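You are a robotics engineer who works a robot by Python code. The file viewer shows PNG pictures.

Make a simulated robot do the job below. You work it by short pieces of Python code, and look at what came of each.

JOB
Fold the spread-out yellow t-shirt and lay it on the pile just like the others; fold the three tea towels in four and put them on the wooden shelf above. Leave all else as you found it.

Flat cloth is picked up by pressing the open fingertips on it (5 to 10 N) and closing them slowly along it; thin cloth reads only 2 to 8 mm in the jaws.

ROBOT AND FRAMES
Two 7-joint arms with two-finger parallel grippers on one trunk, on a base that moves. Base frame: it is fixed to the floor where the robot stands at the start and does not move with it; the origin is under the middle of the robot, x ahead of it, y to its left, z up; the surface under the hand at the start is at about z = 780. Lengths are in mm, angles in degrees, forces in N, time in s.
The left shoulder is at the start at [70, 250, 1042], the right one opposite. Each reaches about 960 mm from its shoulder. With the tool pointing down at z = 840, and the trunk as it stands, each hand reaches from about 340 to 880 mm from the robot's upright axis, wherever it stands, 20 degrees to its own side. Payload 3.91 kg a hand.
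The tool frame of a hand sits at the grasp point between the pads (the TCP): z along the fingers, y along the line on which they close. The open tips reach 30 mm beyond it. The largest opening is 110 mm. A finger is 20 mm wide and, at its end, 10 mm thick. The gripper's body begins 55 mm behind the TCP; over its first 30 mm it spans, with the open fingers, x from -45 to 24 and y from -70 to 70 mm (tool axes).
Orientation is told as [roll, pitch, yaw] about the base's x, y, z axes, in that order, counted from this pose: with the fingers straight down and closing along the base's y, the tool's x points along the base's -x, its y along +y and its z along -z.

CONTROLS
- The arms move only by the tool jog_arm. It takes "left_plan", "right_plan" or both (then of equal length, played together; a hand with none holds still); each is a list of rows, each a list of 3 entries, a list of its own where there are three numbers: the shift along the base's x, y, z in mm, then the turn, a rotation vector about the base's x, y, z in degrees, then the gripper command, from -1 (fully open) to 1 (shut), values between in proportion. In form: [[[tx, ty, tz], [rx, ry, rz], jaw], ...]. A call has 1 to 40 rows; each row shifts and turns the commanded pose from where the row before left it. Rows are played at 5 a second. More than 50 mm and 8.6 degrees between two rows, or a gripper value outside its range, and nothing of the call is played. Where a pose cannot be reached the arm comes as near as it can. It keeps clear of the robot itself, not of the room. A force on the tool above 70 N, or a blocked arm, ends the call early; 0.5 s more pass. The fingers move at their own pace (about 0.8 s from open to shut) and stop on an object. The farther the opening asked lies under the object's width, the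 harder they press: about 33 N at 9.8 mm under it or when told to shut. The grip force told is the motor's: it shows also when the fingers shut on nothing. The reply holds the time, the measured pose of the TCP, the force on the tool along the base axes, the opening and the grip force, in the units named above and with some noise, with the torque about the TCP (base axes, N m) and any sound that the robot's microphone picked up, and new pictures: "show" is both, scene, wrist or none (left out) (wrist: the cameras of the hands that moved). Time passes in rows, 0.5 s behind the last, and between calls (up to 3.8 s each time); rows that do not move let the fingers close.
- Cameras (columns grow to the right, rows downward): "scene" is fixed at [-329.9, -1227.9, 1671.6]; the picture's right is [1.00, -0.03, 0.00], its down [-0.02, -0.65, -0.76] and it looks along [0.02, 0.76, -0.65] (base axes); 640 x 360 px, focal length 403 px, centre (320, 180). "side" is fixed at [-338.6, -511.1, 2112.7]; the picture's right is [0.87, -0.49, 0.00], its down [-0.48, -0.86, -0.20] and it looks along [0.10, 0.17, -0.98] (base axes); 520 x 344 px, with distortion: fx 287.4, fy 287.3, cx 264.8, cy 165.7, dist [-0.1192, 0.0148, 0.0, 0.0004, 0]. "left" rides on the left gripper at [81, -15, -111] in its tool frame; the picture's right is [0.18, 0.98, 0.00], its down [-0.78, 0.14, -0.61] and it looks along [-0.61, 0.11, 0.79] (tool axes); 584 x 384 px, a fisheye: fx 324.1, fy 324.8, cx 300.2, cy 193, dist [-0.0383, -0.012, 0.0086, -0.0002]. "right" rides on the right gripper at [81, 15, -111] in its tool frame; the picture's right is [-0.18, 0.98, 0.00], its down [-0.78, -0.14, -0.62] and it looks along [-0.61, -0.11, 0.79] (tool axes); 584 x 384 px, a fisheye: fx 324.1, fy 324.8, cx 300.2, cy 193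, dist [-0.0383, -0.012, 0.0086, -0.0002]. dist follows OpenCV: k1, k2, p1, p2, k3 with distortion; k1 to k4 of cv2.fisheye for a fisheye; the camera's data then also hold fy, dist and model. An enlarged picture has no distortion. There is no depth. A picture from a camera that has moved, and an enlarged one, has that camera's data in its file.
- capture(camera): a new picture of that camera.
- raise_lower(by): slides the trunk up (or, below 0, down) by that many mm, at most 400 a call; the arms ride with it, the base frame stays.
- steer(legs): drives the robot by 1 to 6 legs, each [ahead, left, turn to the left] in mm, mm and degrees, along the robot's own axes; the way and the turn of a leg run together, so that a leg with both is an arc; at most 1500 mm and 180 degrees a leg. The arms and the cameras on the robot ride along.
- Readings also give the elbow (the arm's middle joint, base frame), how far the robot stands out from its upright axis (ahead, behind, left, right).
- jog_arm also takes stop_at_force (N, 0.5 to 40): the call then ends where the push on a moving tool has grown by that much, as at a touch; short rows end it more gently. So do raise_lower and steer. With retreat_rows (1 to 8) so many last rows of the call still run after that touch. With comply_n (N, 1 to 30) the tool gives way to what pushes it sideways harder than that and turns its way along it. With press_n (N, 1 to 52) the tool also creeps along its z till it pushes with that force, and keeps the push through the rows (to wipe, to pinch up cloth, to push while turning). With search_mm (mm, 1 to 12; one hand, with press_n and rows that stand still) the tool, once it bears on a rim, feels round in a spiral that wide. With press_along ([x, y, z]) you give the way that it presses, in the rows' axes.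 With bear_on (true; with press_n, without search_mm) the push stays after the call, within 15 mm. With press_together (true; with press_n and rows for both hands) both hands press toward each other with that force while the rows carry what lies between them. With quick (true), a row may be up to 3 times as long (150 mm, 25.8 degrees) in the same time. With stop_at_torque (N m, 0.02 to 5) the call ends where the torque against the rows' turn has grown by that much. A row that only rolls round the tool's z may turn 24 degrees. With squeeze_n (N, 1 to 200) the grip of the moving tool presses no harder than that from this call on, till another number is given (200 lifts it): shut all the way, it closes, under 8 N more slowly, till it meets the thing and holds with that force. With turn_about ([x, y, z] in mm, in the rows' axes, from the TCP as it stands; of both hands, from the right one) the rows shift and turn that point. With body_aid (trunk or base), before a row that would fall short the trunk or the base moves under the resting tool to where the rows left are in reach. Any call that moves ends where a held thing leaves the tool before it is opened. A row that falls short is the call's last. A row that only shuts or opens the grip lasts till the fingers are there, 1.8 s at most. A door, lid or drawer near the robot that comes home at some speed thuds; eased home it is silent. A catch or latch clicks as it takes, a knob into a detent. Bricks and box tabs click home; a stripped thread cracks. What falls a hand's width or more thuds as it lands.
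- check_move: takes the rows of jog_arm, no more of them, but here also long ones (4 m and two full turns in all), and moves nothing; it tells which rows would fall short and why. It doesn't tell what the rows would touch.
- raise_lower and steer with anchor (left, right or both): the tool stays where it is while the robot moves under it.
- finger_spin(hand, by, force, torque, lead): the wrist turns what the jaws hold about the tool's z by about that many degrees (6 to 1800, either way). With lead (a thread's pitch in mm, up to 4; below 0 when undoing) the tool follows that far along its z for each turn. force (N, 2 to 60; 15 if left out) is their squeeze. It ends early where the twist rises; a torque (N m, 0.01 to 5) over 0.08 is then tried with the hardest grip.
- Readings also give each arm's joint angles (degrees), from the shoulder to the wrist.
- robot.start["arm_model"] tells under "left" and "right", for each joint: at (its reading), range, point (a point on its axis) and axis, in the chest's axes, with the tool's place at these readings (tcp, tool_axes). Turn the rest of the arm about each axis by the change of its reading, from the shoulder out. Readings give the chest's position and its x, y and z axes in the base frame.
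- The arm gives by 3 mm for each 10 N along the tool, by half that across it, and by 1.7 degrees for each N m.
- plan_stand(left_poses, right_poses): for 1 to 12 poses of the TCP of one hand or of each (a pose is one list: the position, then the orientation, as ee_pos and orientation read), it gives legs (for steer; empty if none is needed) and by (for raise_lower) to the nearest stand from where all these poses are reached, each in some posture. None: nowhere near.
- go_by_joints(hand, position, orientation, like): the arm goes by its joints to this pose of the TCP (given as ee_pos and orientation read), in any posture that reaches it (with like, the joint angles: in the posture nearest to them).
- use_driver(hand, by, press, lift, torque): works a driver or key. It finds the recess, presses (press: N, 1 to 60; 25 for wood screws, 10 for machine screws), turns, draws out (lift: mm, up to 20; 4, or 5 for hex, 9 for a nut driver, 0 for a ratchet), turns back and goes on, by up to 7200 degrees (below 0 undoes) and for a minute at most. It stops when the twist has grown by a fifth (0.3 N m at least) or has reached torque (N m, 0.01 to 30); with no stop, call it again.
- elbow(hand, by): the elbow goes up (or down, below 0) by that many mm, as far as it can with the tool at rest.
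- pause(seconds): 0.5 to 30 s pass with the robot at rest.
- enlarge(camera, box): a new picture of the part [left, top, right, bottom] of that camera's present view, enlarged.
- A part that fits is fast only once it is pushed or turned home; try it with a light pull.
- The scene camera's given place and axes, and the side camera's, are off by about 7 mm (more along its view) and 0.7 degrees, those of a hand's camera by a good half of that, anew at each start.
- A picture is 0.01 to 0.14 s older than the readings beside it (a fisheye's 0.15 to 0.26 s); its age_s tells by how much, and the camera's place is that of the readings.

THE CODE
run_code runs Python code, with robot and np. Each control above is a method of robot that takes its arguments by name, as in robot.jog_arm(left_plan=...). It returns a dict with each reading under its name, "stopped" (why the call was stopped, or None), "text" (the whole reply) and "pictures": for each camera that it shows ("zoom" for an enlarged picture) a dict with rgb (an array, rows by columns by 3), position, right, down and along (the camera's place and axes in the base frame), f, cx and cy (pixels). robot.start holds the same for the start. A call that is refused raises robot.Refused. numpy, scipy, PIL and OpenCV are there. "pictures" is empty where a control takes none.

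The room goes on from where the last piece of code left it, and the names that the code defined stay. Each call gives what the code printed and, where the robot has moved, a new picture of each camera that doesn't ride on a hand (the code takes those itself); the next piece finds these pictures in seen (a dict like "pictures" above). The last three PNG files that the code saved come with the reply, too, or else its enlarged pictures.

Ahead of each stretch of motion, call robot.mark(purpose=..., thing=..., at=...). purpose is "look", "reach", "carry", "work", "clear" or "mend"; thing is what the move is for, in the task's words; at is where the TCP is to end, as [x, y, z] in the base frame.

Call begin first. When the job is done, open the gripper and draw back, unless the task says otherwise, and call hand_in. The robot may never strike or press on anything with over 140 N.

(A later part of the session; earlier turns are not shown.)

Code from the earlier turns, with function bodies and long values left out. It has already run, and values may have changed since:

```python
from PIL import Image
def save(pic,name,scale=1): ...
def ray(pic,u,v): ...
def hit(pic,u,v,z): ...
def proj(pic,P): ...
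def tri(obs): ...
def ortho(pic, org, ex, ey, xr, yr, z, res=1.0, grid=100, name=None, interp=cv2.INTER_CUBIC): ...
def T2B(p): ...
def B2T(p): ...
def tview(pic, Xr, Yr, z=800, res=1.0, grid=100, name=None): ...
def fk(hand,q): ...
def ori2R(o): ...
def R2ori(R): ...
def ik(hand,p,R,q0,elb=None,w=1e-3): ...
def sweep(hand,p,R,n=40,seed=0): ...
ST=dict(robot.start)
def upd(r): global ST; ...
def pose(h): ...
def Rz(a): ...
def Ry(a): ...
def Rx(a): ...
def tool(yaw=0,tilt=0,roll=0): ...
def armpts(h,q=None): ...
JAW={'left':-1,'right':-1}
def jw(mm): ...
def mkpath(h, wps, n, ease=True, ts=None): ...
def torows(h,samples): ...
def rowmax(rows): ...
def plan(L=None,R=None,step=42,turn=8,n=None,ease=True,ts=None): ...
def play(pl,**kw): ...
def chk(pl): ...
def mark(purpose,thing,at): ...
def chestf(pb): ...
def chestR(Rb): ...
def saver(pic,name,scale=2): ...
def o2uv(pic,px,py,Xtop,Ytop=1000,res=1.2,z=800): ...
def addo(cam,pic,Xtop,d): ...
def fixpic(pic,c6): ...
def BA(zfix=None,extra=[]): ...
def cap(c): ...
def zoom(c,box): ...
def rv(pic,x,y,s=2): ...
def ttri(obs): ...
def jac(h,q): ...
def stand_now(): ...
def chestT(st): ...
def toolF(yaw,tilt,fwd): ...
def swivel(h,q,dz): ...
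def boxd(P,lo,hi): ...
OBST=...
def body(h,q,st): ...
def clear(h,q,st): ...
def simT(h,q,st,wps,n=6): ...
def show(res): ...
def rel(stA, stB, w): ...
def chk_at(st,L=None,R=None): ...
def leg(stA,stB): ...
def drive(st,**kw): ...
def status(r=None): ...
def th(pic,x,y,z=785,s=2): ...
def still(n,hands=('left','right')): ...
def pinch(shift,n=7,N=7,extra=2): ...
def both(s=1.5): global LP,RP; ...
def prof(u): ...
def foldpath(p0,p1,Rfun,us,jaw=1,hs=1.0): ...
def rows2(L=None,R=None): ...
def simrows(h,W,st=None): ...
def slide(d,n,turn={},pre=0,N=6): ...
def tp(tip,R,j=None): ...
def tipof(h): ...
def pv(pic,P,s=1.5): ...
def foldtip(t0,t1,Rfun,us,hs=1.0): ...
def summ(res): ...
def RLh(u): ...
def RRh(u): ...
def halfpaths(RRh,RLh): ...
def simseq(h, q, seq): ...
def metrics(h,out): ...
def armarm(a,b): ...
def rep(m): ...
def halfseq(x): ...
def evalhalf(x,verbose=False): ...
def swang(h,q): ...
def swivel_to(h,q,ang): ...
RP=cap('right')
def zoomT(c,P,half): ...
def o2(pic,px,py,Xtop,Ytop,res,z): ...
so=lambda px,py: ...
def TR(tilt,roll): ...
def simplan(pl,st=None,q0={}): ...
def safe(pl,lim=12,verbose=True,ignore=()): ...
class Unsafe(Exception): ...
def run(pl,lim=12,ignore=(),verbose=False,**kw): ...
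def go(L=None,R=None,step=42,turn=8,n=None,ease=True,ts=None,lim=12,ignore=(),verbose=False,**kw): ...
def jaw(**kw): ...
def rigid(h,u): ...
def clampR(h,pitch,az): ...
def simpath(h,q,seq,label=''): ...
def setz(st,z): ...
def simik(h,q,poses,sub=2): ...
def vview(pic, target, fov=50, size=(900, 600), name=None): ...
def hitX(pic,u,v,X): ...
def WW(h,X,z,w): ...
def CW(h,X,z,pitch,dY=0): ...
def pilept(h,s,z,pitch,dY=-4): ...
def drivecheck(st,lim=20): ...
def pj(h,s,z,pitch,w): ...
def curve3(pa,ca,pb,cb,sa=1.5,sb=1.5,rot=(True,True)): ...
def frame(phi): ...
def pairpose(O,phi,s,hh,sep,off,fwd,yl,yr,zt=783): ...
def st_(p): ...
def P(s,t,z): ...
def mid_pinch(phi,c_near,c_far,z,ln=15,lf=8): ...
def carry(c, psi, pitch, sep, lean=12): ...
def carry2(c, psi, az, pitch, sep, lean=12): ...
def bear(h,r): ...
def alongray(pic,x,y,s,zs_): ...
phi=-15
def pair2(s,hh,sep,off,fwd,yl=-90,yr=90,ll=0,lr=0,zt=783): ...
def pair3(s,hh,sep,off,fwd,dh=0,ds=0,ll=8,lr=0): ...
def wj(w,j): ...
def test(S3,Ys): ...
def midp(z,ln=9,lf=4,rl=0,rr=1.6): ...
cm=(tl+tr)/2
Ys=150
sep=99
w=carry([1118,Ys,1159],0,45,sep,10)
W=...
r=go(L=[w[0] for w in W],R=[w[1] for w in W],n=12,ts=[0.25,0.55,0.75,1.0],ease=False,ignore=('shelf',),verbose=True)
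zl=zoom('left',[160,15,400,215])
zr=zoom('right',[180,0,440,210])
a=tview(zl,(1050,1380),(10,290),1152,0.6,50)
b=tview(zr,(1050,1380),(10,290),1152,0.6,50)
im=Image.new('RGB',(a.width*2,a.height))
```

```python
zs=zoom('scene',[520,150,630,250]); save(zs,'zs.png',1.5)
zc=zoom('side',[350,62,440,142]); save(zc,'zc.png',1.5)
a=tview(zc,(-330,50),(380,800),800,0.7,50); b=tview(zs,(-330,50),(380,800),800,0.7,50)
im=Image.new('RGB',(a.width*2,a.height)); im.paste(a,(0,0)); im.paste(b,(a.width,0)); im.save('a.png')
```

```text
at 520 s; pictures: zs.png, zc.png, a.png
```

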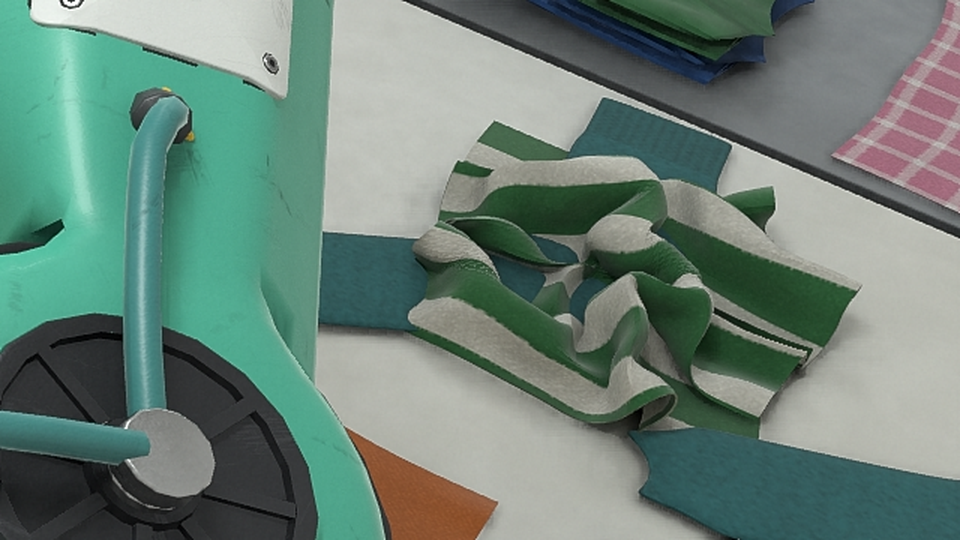

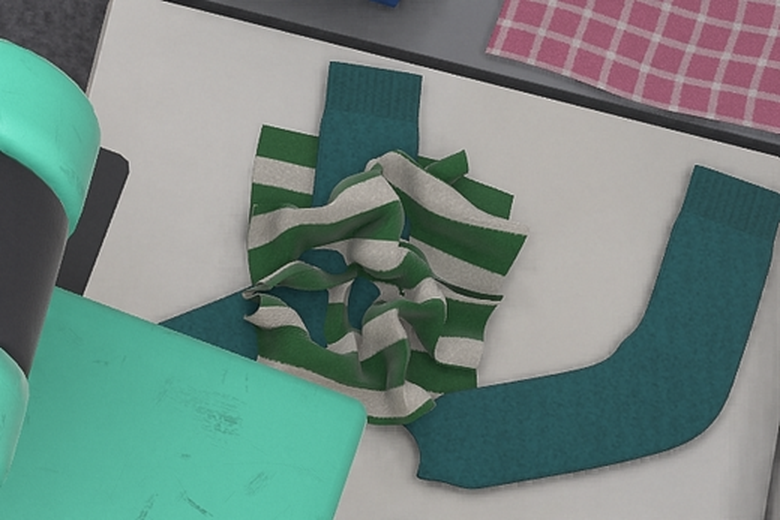

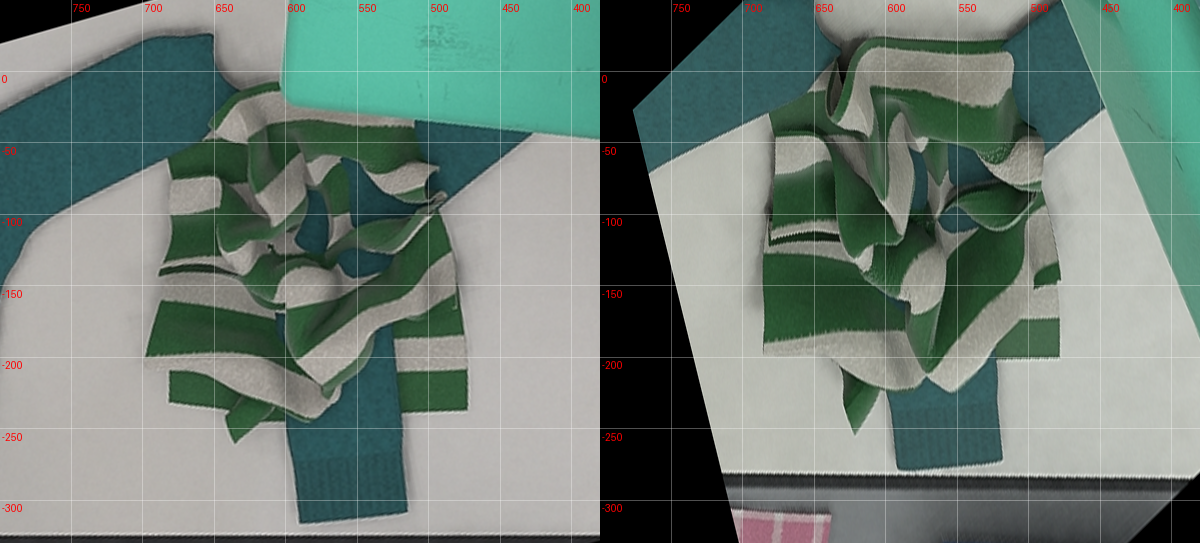

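```python
def drive2(sts,**kw):
    cur=stand_now(); legs=[]
    for s in sts: legs.append(leg(cur,s)); cur=s
    return upd(robot.steer(legs=legs,**kw))
def arccheck(sts):
    cur=np.array(stand_now()); worst={}
    for s in sts:
        l=leg(cur,s); p=cur.copy(); n=14
        for i in range(n):
            p[2]+=l[2]/n/2; dd=Rz(p[2])@[l[0]/n,l[1]/n,0]; p[:2]+=dd[:2]; p[2]+=l[2]/n/2
            for h in('left','right'):
                for k,v in clear(h,ST[h+'_joint angles'],p).items(): worst[h[0]+k]=min(worst.get(h[0]+k,1e9),v)
            worst['maxY']=max(worst.get('maxY',-1e9),p[1])
        cur=np.array(s,float)
    print({k:int(v) for k,v in worst.items() if v<120 or k=='maxY'}); return min(v for k,v in worst.items() if k!='maxY')
S5=[(130,50,25,1472),(-110,-10,87,1472)]
mark('reach','green striped tea towel',[-215,490,815])
if arccheck(S5)>30: r=drive2(S5); status(r)
print(tipof('left'),tipof('right'))
```

```text
{'maxY': 155}
stopped: None
t 525.0 stand [-110.2, -9.9, 87.2, 1471.7]
left p [-213.7  709.1 1288.3] z [0.18, 0.57, -0.8] y [-0.04, 0.82, 0.57] w 35.8 gf 0.1 F [ 0.7  0.  -0.9] elb [-555, 404, 1370] q [71, 35, -68, 98, 50, -75, -29]
right p [ -61.7  717.4 1289.3] z [-0.24, 0.55, -0.8] y [0.04, -0.82, -0.58] w 34.5 gf 0.1 F [-0.4  0.3 -0.6] elb [234, 386, 1280] q [59, 13, -48, 88, 37, -84, -49]
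[-208.2  726.3 1264.3] [ -68.8  734.  1265.4]
at 525 s; pictures: scene, side
```

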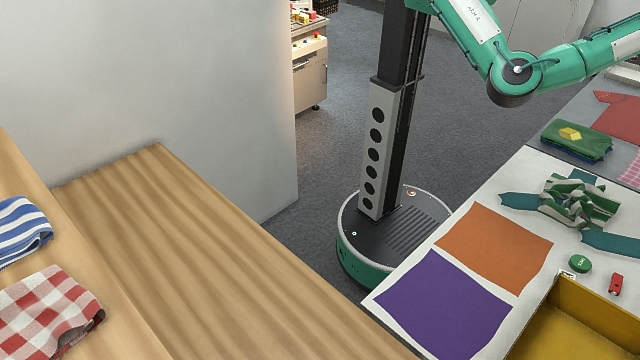

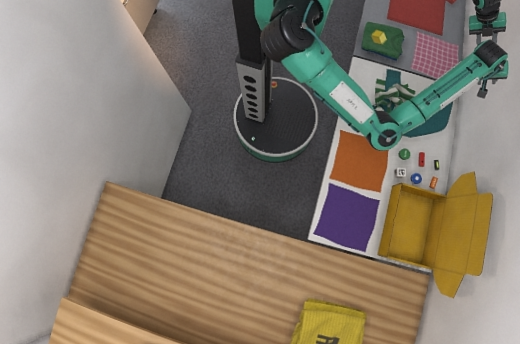

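```python
OBST['grey']=([-1500,327,750],[-335,930,860])
H_=Rz(87)
r=go(L=[tp([-215,590,1080],H_@toolF(-45,6,22),jw(50)),tp([-205,500,895],H_@tool(-15,8),jw(50))],R=[tp([-40,610,1100],H_@toolF(65,10,22),jw(50)),tp([0,500,960],H_@toolF(45,14,6),jw(50))],verbose=True); status(r)
both()
zl=zoom('left',[120,20,440,260]); saver(zl,'zl.png',1.7)
```

```text
left {'err': np.float64(0.3), 'cl': {}, 'jm': [98, 53, 79, 34, 114, 34, 128]} qend [32, 30, -67, 95, 35, -78, 44]
right {'err': np.float64(0.0), 'cl': {}, 'jm': [82, 36, 99, 39, 128, 25, 125]} qend [16, 21, -43, 105, 22, -84, 0]
arm-arm 84
stopped: None
t 528.8 stand [-110.2, -9.9, 87.2, 1471.7]
left p [-205.2  496.6  925.7] z [0.04, 0.13, -0.99] y [-0.95, 0.31, -0.0] w 50.9 gf 0.0 F [ 0.5  0.4 -0.7] elb [-525, 275, 1171] q [32, 29, -66, 95, 35, -78, 43]
right p [  6.4 491.5 988.5] z [-0.15, 0.28, -0.95] y [-0.74, -0.67, -0.08] w 49.6 gf 0.1 F [ 0.1  0.4 -0.2] elb [280, 161, 1113] q [16, 21, -43, 104, 22, -84, 0]
at 529 s; pictures: scene, side, l.png, r.png, zl.png
```

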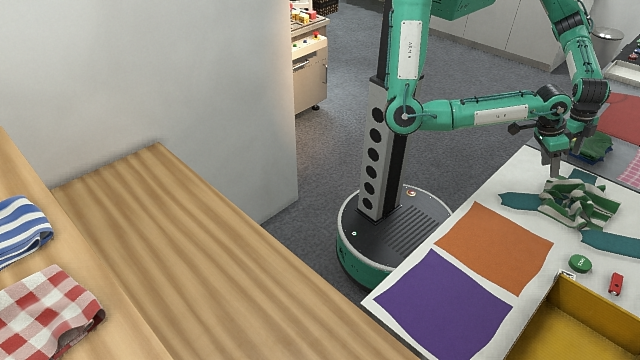

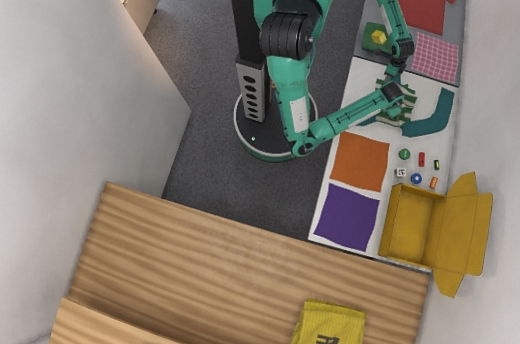

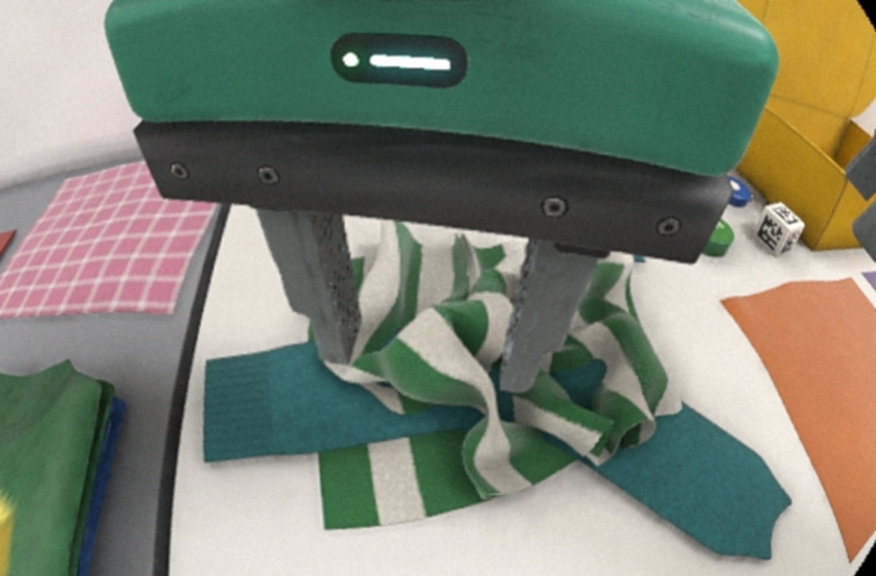

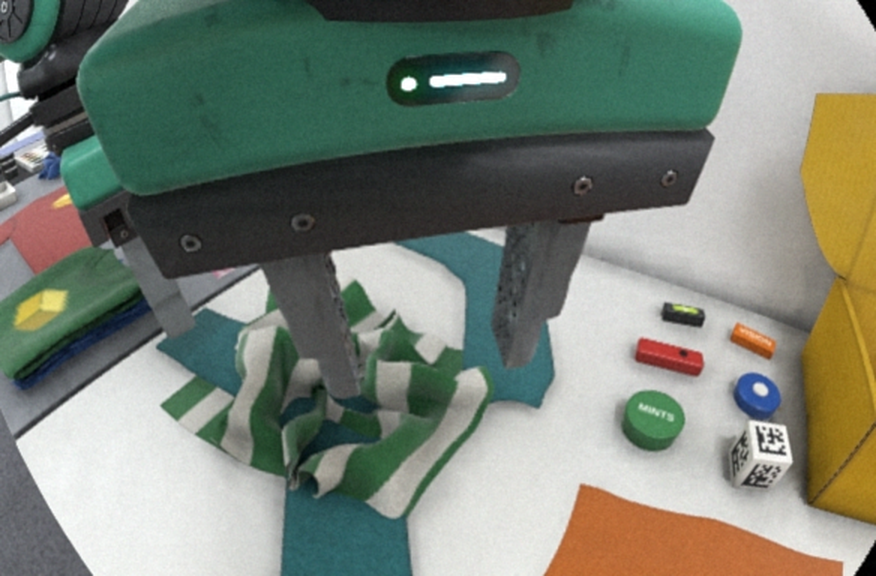

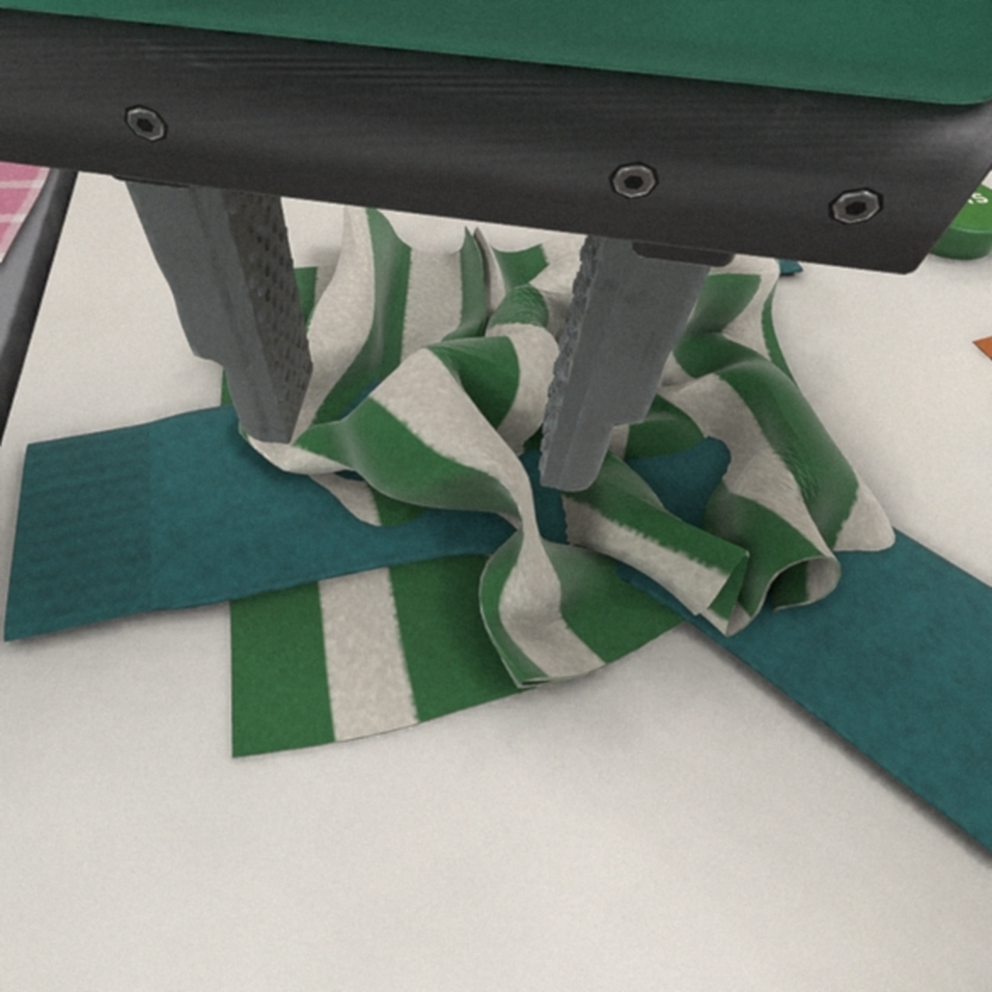

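```python
c,e_=ttri([rv(zl,233,757,1.7),rv(RP,160,406,1.5)]); print(c,e_)
for z in (780,785): print([th(zl,x,y,z,1.7).round(1) for x,y in[(233,757),(336,742),(417,722),(520,686),(232,602),(480,600),(484,555)]])
tview(zl,(-280,-100),(430,610),782,0.3,20,'a.png')
```

```text
[-256.9  479.1  780.6] [0.9 0.9]
[array([-256.9,  478.3,  780. ]), array([-228.1,  478.5,  780. ]), array([-204.5,  480.8,  780. ]), array([-172.4,  486.9,  780. ]), array([-258.6,  524.2,  780. ]), array([-179.2,  515. ,  780. ]), array([-174.7,  530.5,  780. ])]
[array([-256.2,  476.7,  785. ]), array([-227.9,  476.9,  785. ]), array([-204.8,  479.2,  785. ]), array([-173.4,  485.1,  785. ]), array([-257.8,  521.7,  785. ]), array([-180. ,  512.6,  785. ]), array([-175.7,  527.8,  785. ])]
at 529 s; pictures: a.png
```

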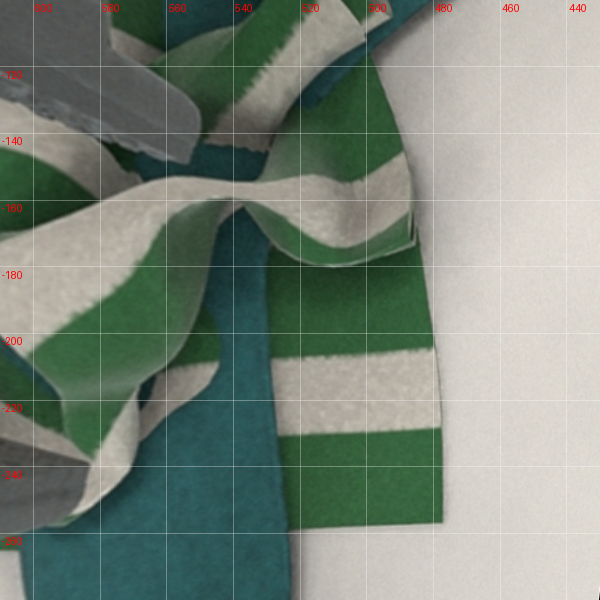

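```python
status()
both()
```

```text
t 528.8 stand [-110.2, -9.9, 87.2, 1471.7]
left p [-205.2  496.6  925.7] z [0.04, 0.13, -0.99] y [-0.95, 0.31, -0.0] w 50.9 gf 0.0 F [ 0.5  0.4 -0.7] elb [-525, 275, 1171] q [32, 29, -66, 95, 35, -78, 43]
right p [  6.4 491.5 988.5] z [-0.15, 0.28, -0.95] y [-0.74, -0.67, -0.08] w 49.6 gf 0.1 F [ 0.1  0.4 -0.2] elb [280, 161, 1113] q [16, 21, -43, 104, 22, -84, 0]
at 529 s; pictures: l.png, r.png
```

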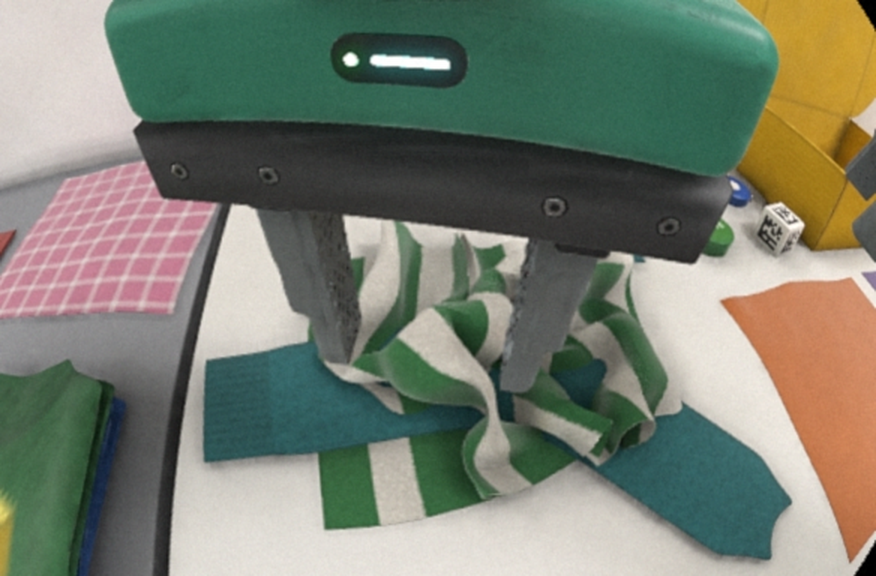

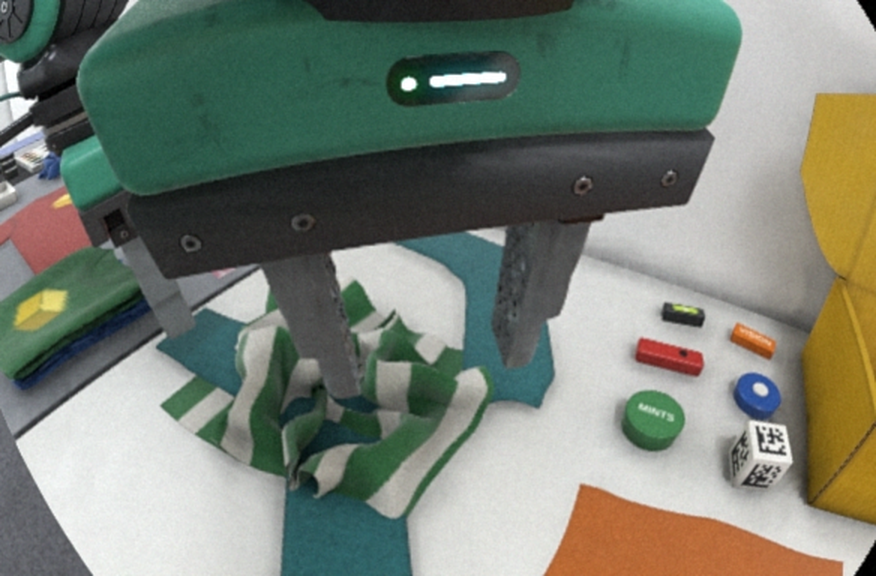

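```python
print(OBST)
Z=zoom('left',[150,0,420,180]); saver(Z,'z.png',1.5)
tview(LP,(-380,60),(420,720),z=783,res=0.5,grid=50,name='t.png')
```

```text
{'shelf': ([1057, -475, 1118], [1400, 440, 1145]), 'wall': ([-100, -900, 0], [1400, -668, 2500]), 'back': ([1385, -900, 0], [1500, 1000, 2500]), 'table': ([638, -668, 755], [1400, 930, 783]), 'white': ([-330, 327, 750], [625, 930, 790]), 'lwall': ([-1000, 930, 0], [1400, 1100, 2500]), 'brR': ([1115, -378, 1098], [1400, -352, 1117]), 'brL': ([1115, 312, 1098], [1400, 338, 1117]), 'pile': ([865, 380, 783], [1205, 680, 811]), 'box': ([303, 648, 780], [603, 870, 903]), 'lid': ([200, 825, 900], [700, 930, 1190]), 'grey': ([-1500, 327, 750], [-335, 930, 860])}
at 529 s; pictures: z.png, t.png
```

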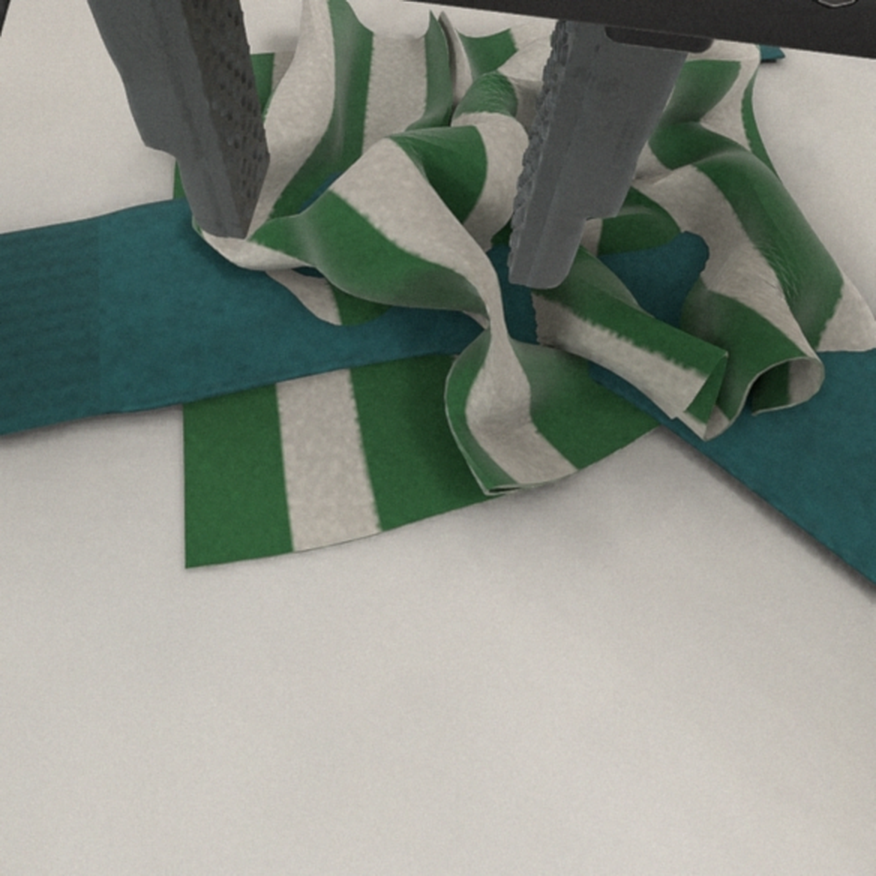

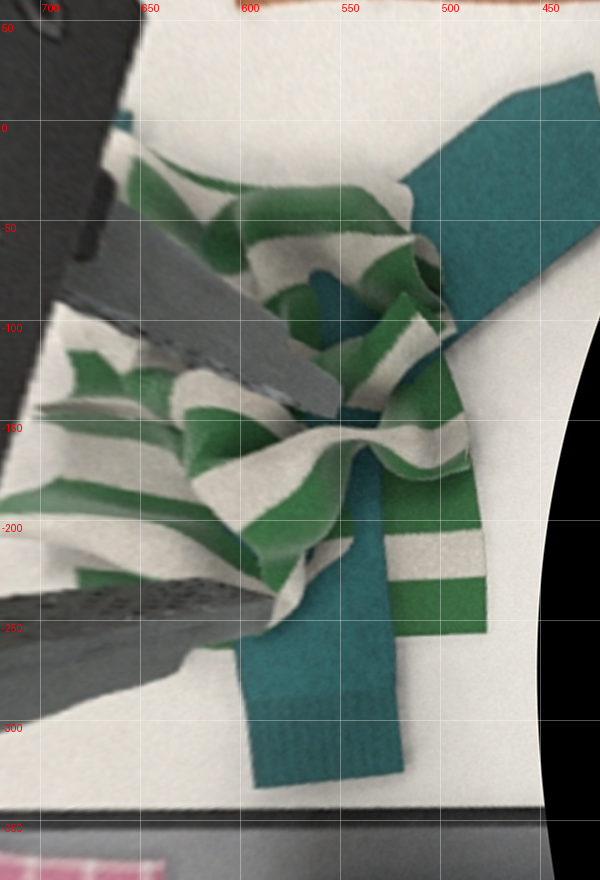

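```python
RLg=Rz(92)@tool(0,3)
mark('reach','green striped tea towel',[-231,490,812])
r=go(L=[tp([-231,490,797],RLg,jw(42))],step=30,verbose=True,ignore=('white','grey'))
status(r)
LP=cap('left'); saver(LP,'l.png',1.5)
Z=zoom('left',[200,90,420,270]); saver(Z,'z.png',1.5)
tview(Z,(-300,-150),(440,560),z=781,res=0.2,grid=20,name='t.png')
print(tipof('left'))
```

```text
left {'err': np.float64(0.2), 'cl': {'grey': 44}, 'jm': [92, 48, 81, 51, 129, 38, 118]} qend [26, 25, -63, 79, 33, -71, 54]
stopped: None
t 530.2 stand [-110.2, -9.9, 87.2, 1471.2]
left p [-230.5  488.3  827.3] z [-0.01, 0.05, -1.0] y [-1.0, -0.03, 0.0] w 42.9 gf 0.1 F [0.3 0.5 0. ] elb [-497, 251, 1142] q [26, 25, -64, 79, 33, -71, 55]
right p [  6.4 491.5 988.6] z [-0.15, 0.28, -0.95] y [-0.74, -0.67, -0.08] w 49.6 gf 0.1 F [-0.3  0.7 -0.2] elb [280, 161, 1112] q [17, 21, -43, 104, 22, -84, 0]
[-230.7  489.8  797.3]
at 530 s; pictures: scene, side, l.png, z.png, t.png
```

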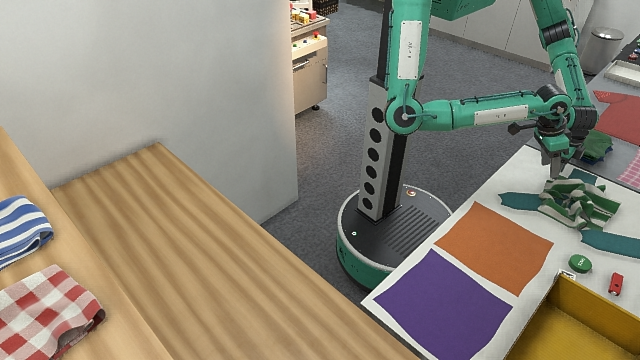

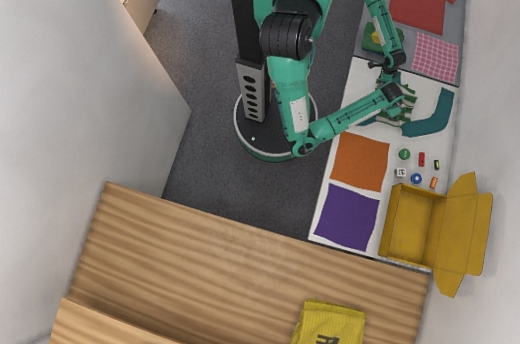

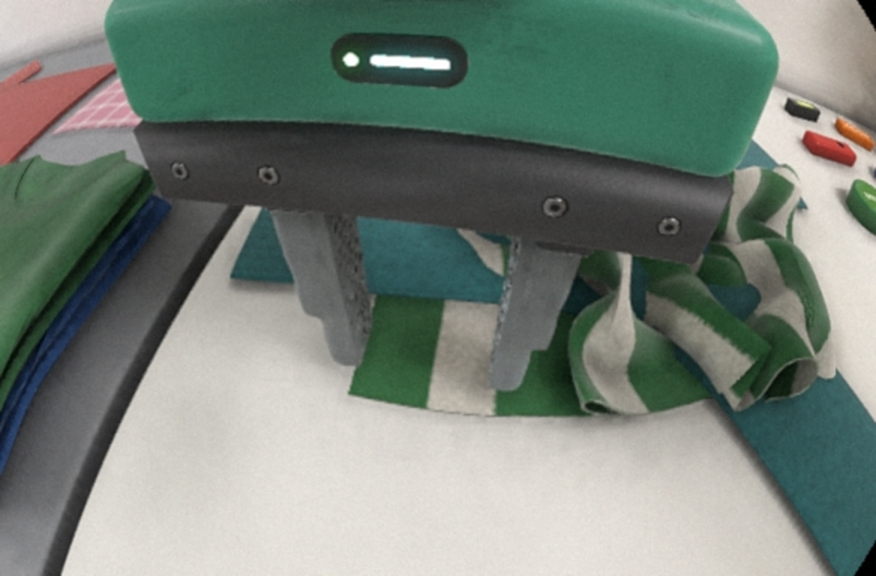

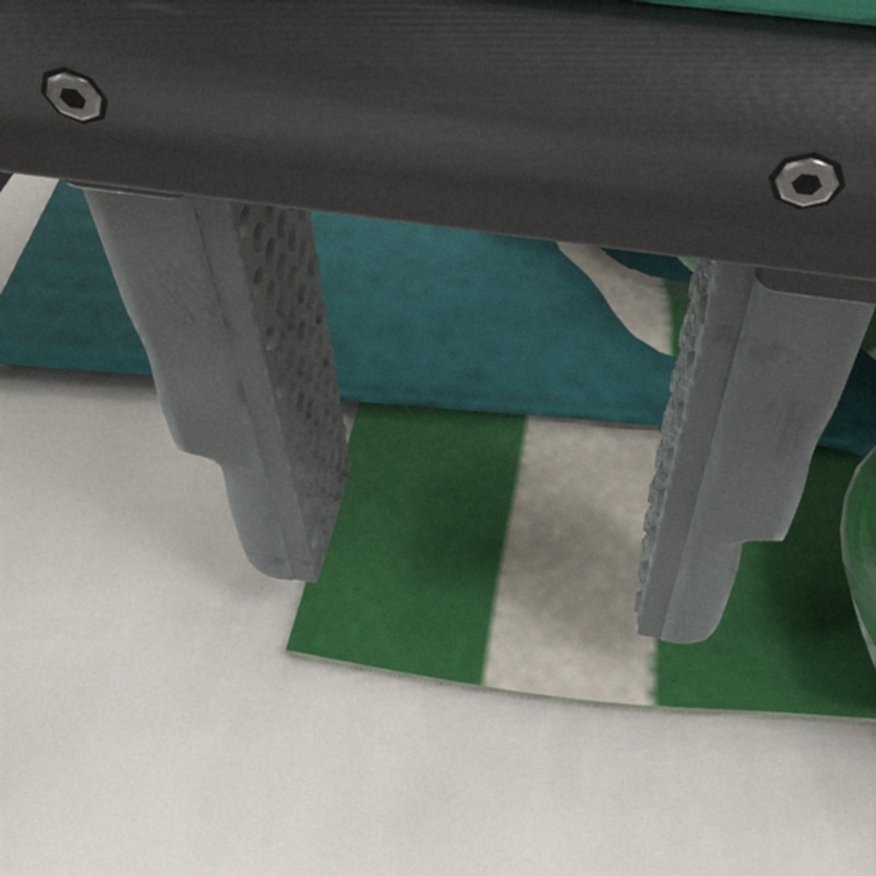

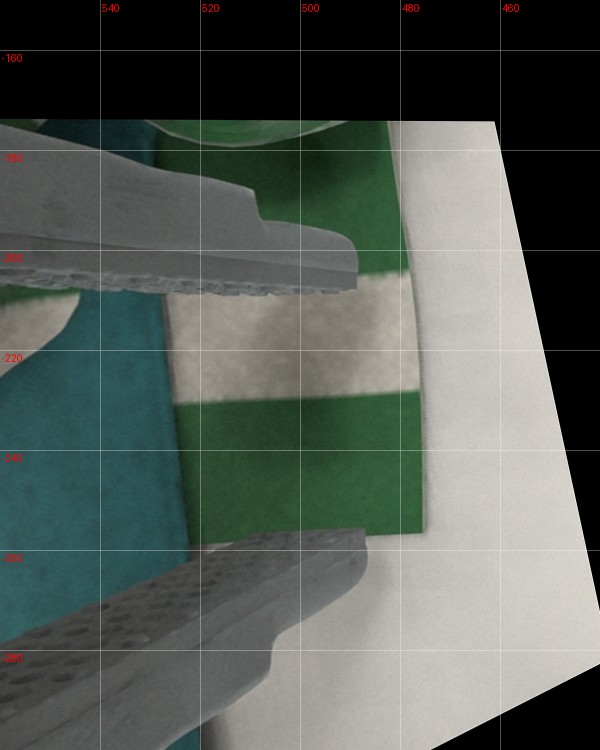

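```python
r=go(L=[tp([-229,486.5,785],RLg)],n=2,ease=False,ignore=('white','grey'))
r=play(still(5,('left',)),press_n=7.5,press_along=[0,0,-1])
print(tipof('left'),bear('left',r),ST['left_grip_width'])
Z=zoom('left',[200,90,420,270]); saver(Z,'z.png',1.2)
```

```text
[-228.5  487.   783.3] (15.2, 19.2, array([0.4, 1. , 5.6])) 42.0
at 532 s; pictures: scene, side, z.png
```

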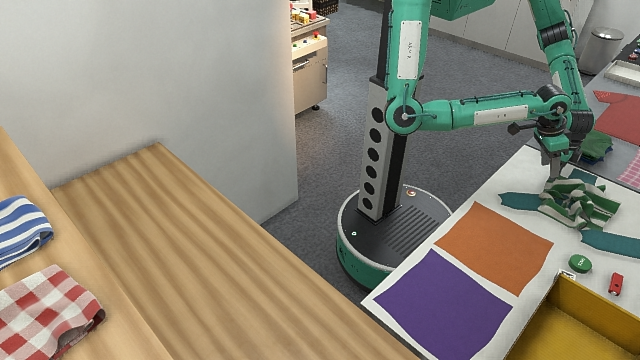

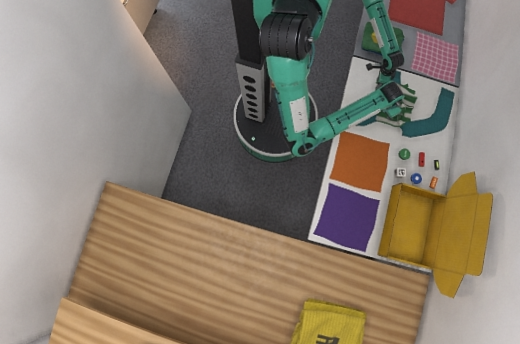

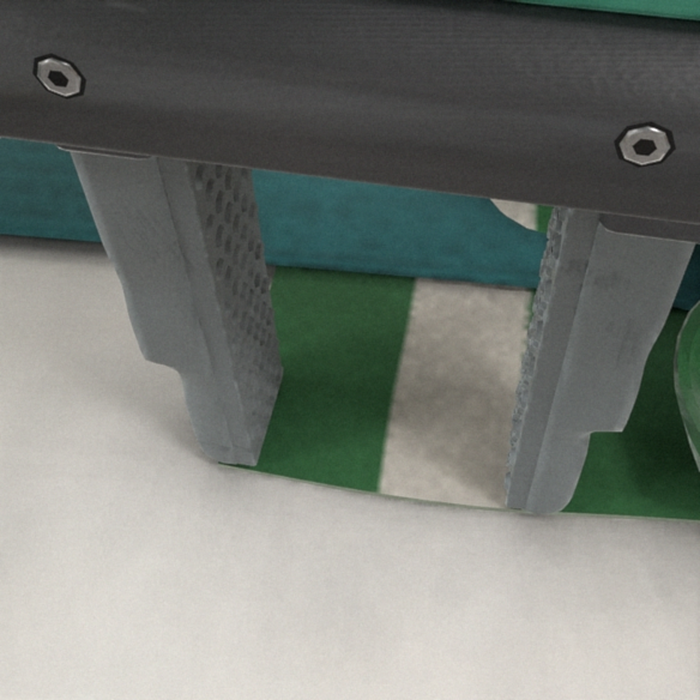

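```python
mark('reach','green striped tea towel',[-229,486,813])
js=np.linspace(JAW['left'],jw(24),5)[1:]
rows=[[[0,0,0],T2B([0,0.7,0]).tolist(),JAW['left']]]+[[[0,0,0],[0,0,0],float(j)] for j in js]
r=play({'left_plan':rows},press_n=7.5,press_along=[0,0,-1])
print(tipof('left'),bear('left',r),ST['left_grip_width'])
Z=zoom('left',[200,90,420,270]); saver(Z,'z.png',1.2)
```

```text
[-228.6  487.4  783.3] (2.5, 12.9, array([1.1, 0.3, 8.2])) 24.0
at 534 s; pictures: scene, side, z.png
```

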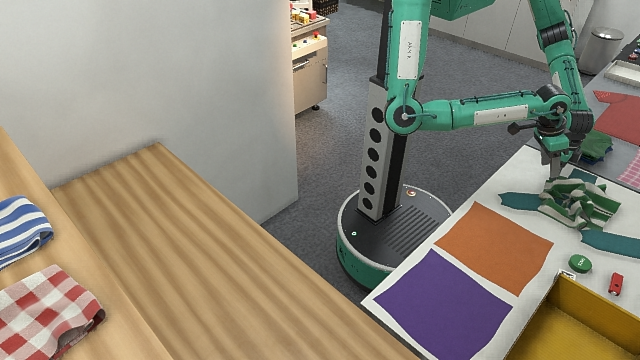

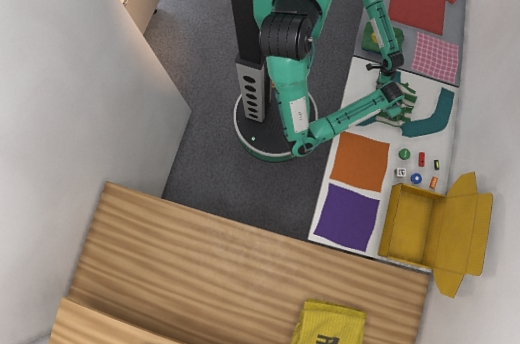

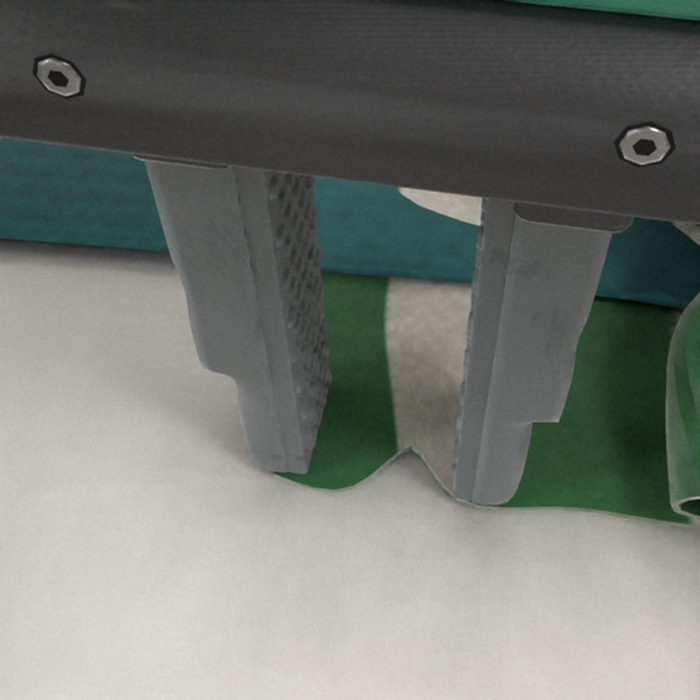

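```python
S0=cap('side'); C0=cap('scene'); R0pic=cap('right')
r=pinch({'left':[0,0,0]},n=5,N=7.5,extra=2)
print(tipof('left'),ST['left_grip_width'],ST['left_grasp_force'])
Z=zoom('left',[200,90,420,270]); saver(Z,'z.png',1.2)
```

```text
[-228.7  487.4  783.4] 0.0 7.1
at 541 s; pictures: scene, side, z.png
```

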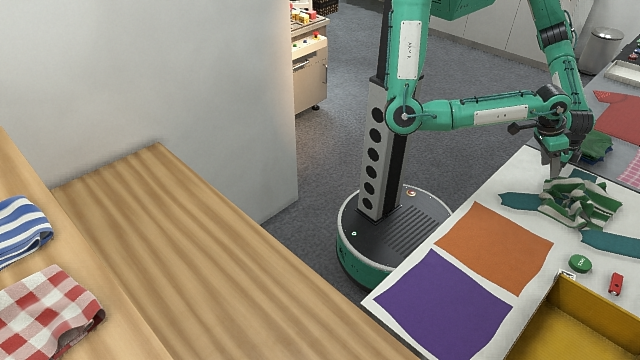

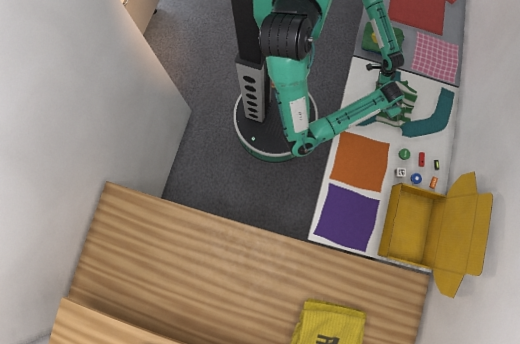

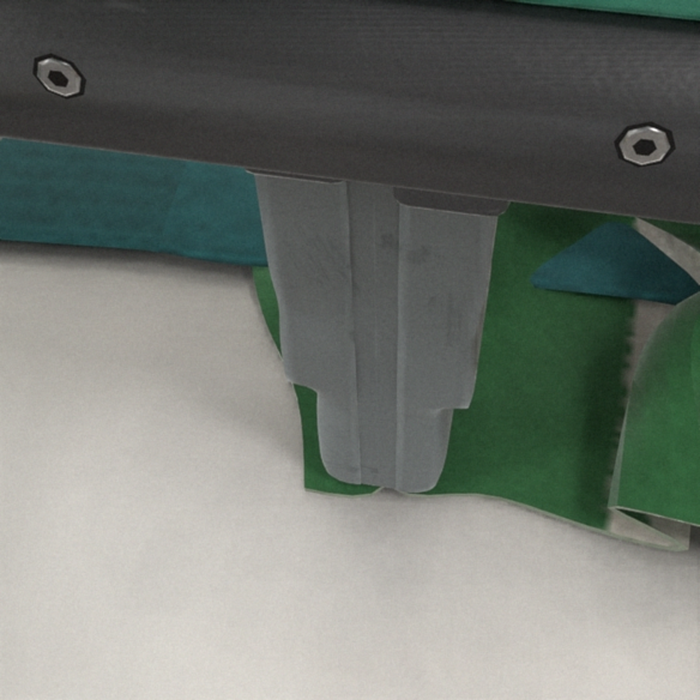

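```python
mark('carry','green striped tea towel',[-225,486,865])
r=go(L=[tp([-225,486,835],RLg)],step=22,ignore=('white','grey'))
print(tipof('left'),ST['left_grip_width'],ST['left_grasp_force'],B2T(ST['left_force']))
both()
```

```text
[-226.2  485.2  831.8] 0.0 7.5 [ 0.6  0.2 -0.7]
at 542 s; pictures: scene, side, l.png, r.png
```

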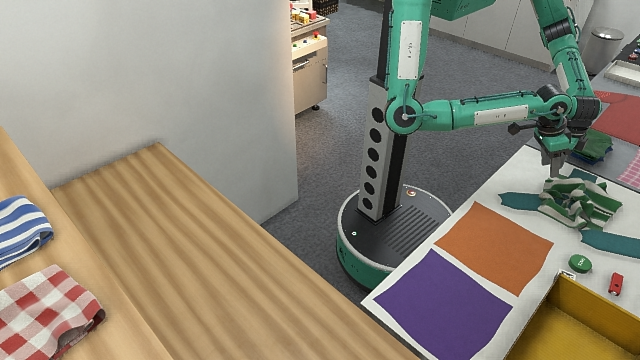

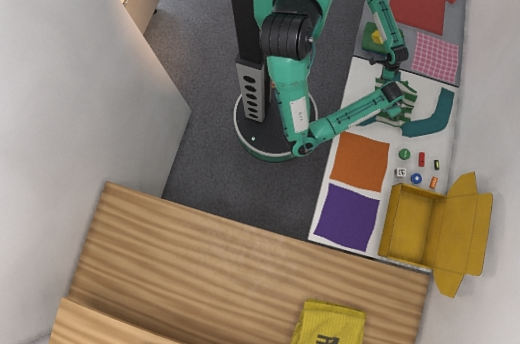

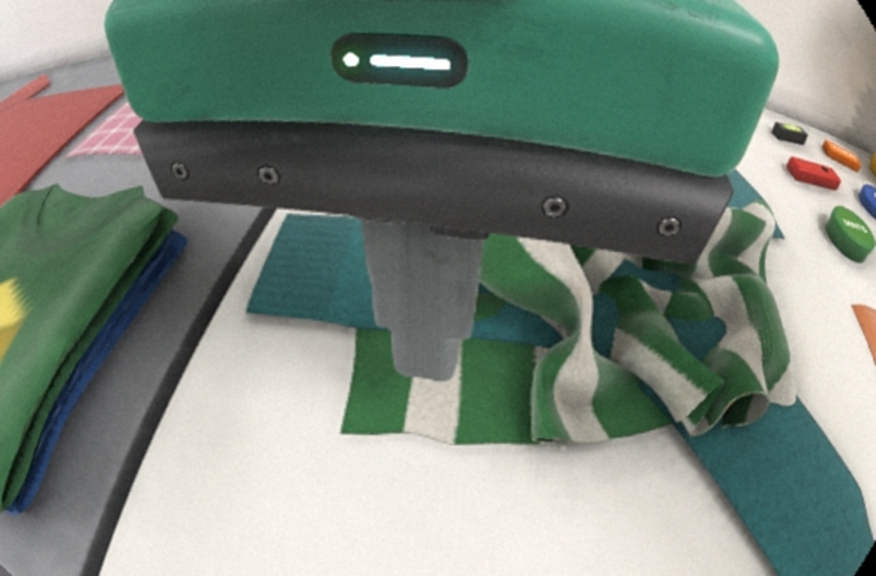

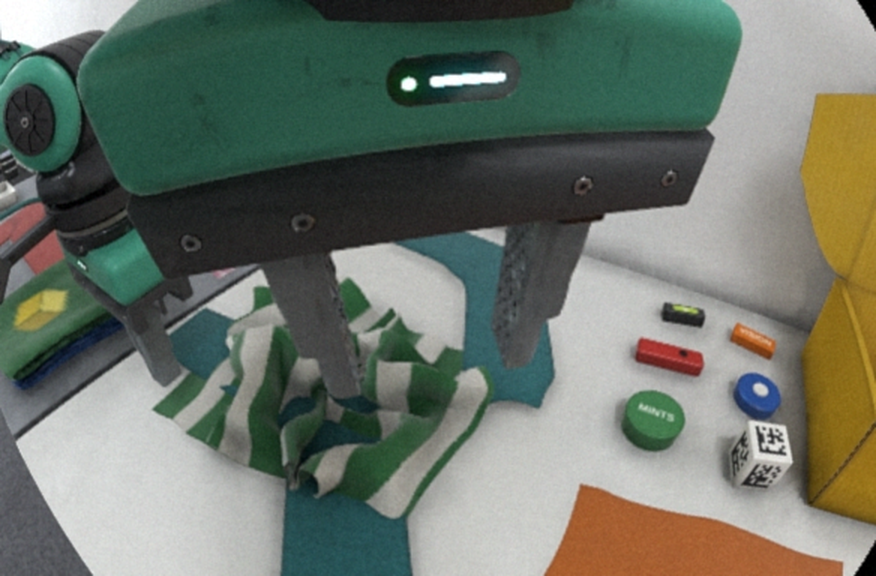

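```python
Z=zoom('left',[170,40,400,200]); saver(Z,'z.png',1.3)
tview(Z,(-300,-140),(430,560),z=782,res=0.2,grid=20,name='t.png')
```

```text
at 542 s; pictures: z.png, t.png
```

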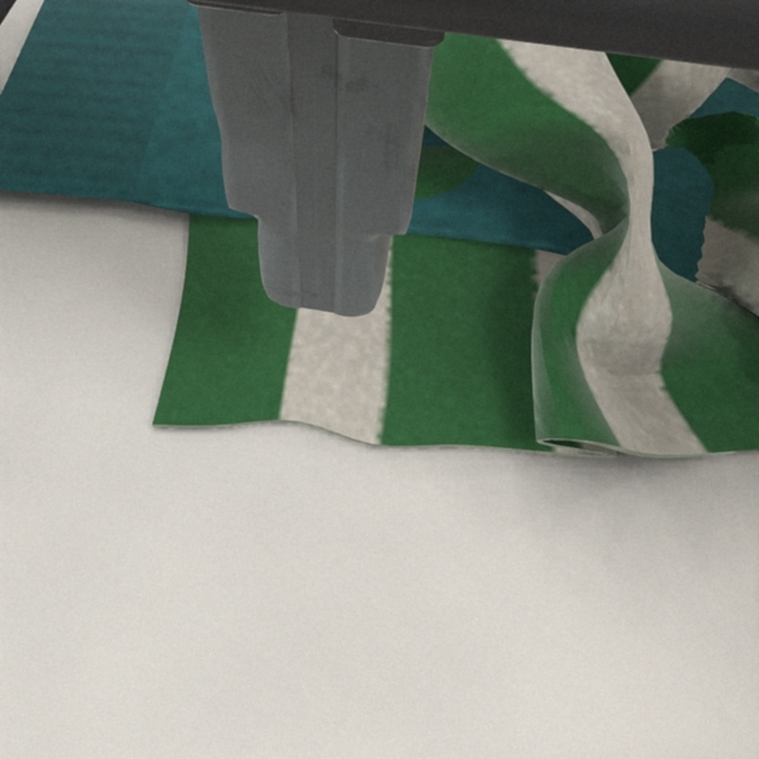

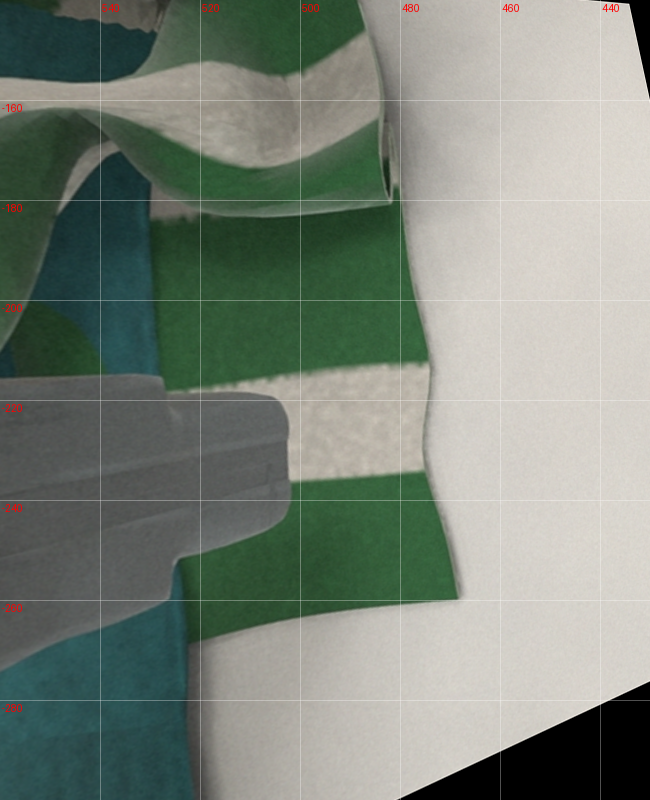

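```python
RLg=Ry(0.7)@Rz(97)@tool(0,0)
mark('mend','green striped tea towel',[-234,476,813])
r=go(L=[tp([-232,479,808],RLg,jw(43)),tp([-233.5,476,787],RLg,jw(43))],n=6,ignore=('white','grey'))
print(tipof('left'),ST['left_grip_width'])
Z=zoom('left',[200,90,420,270]); saver(Z,'z.png',1.2)
tview(Z,(-300,-170),(440,530),z=782,res=0.2,grid=20,name='t.png')
```

```text
[-233.5  475.6  786.2] 43.5
at 544 s; pictures: scene, side, z.png, t.png
```

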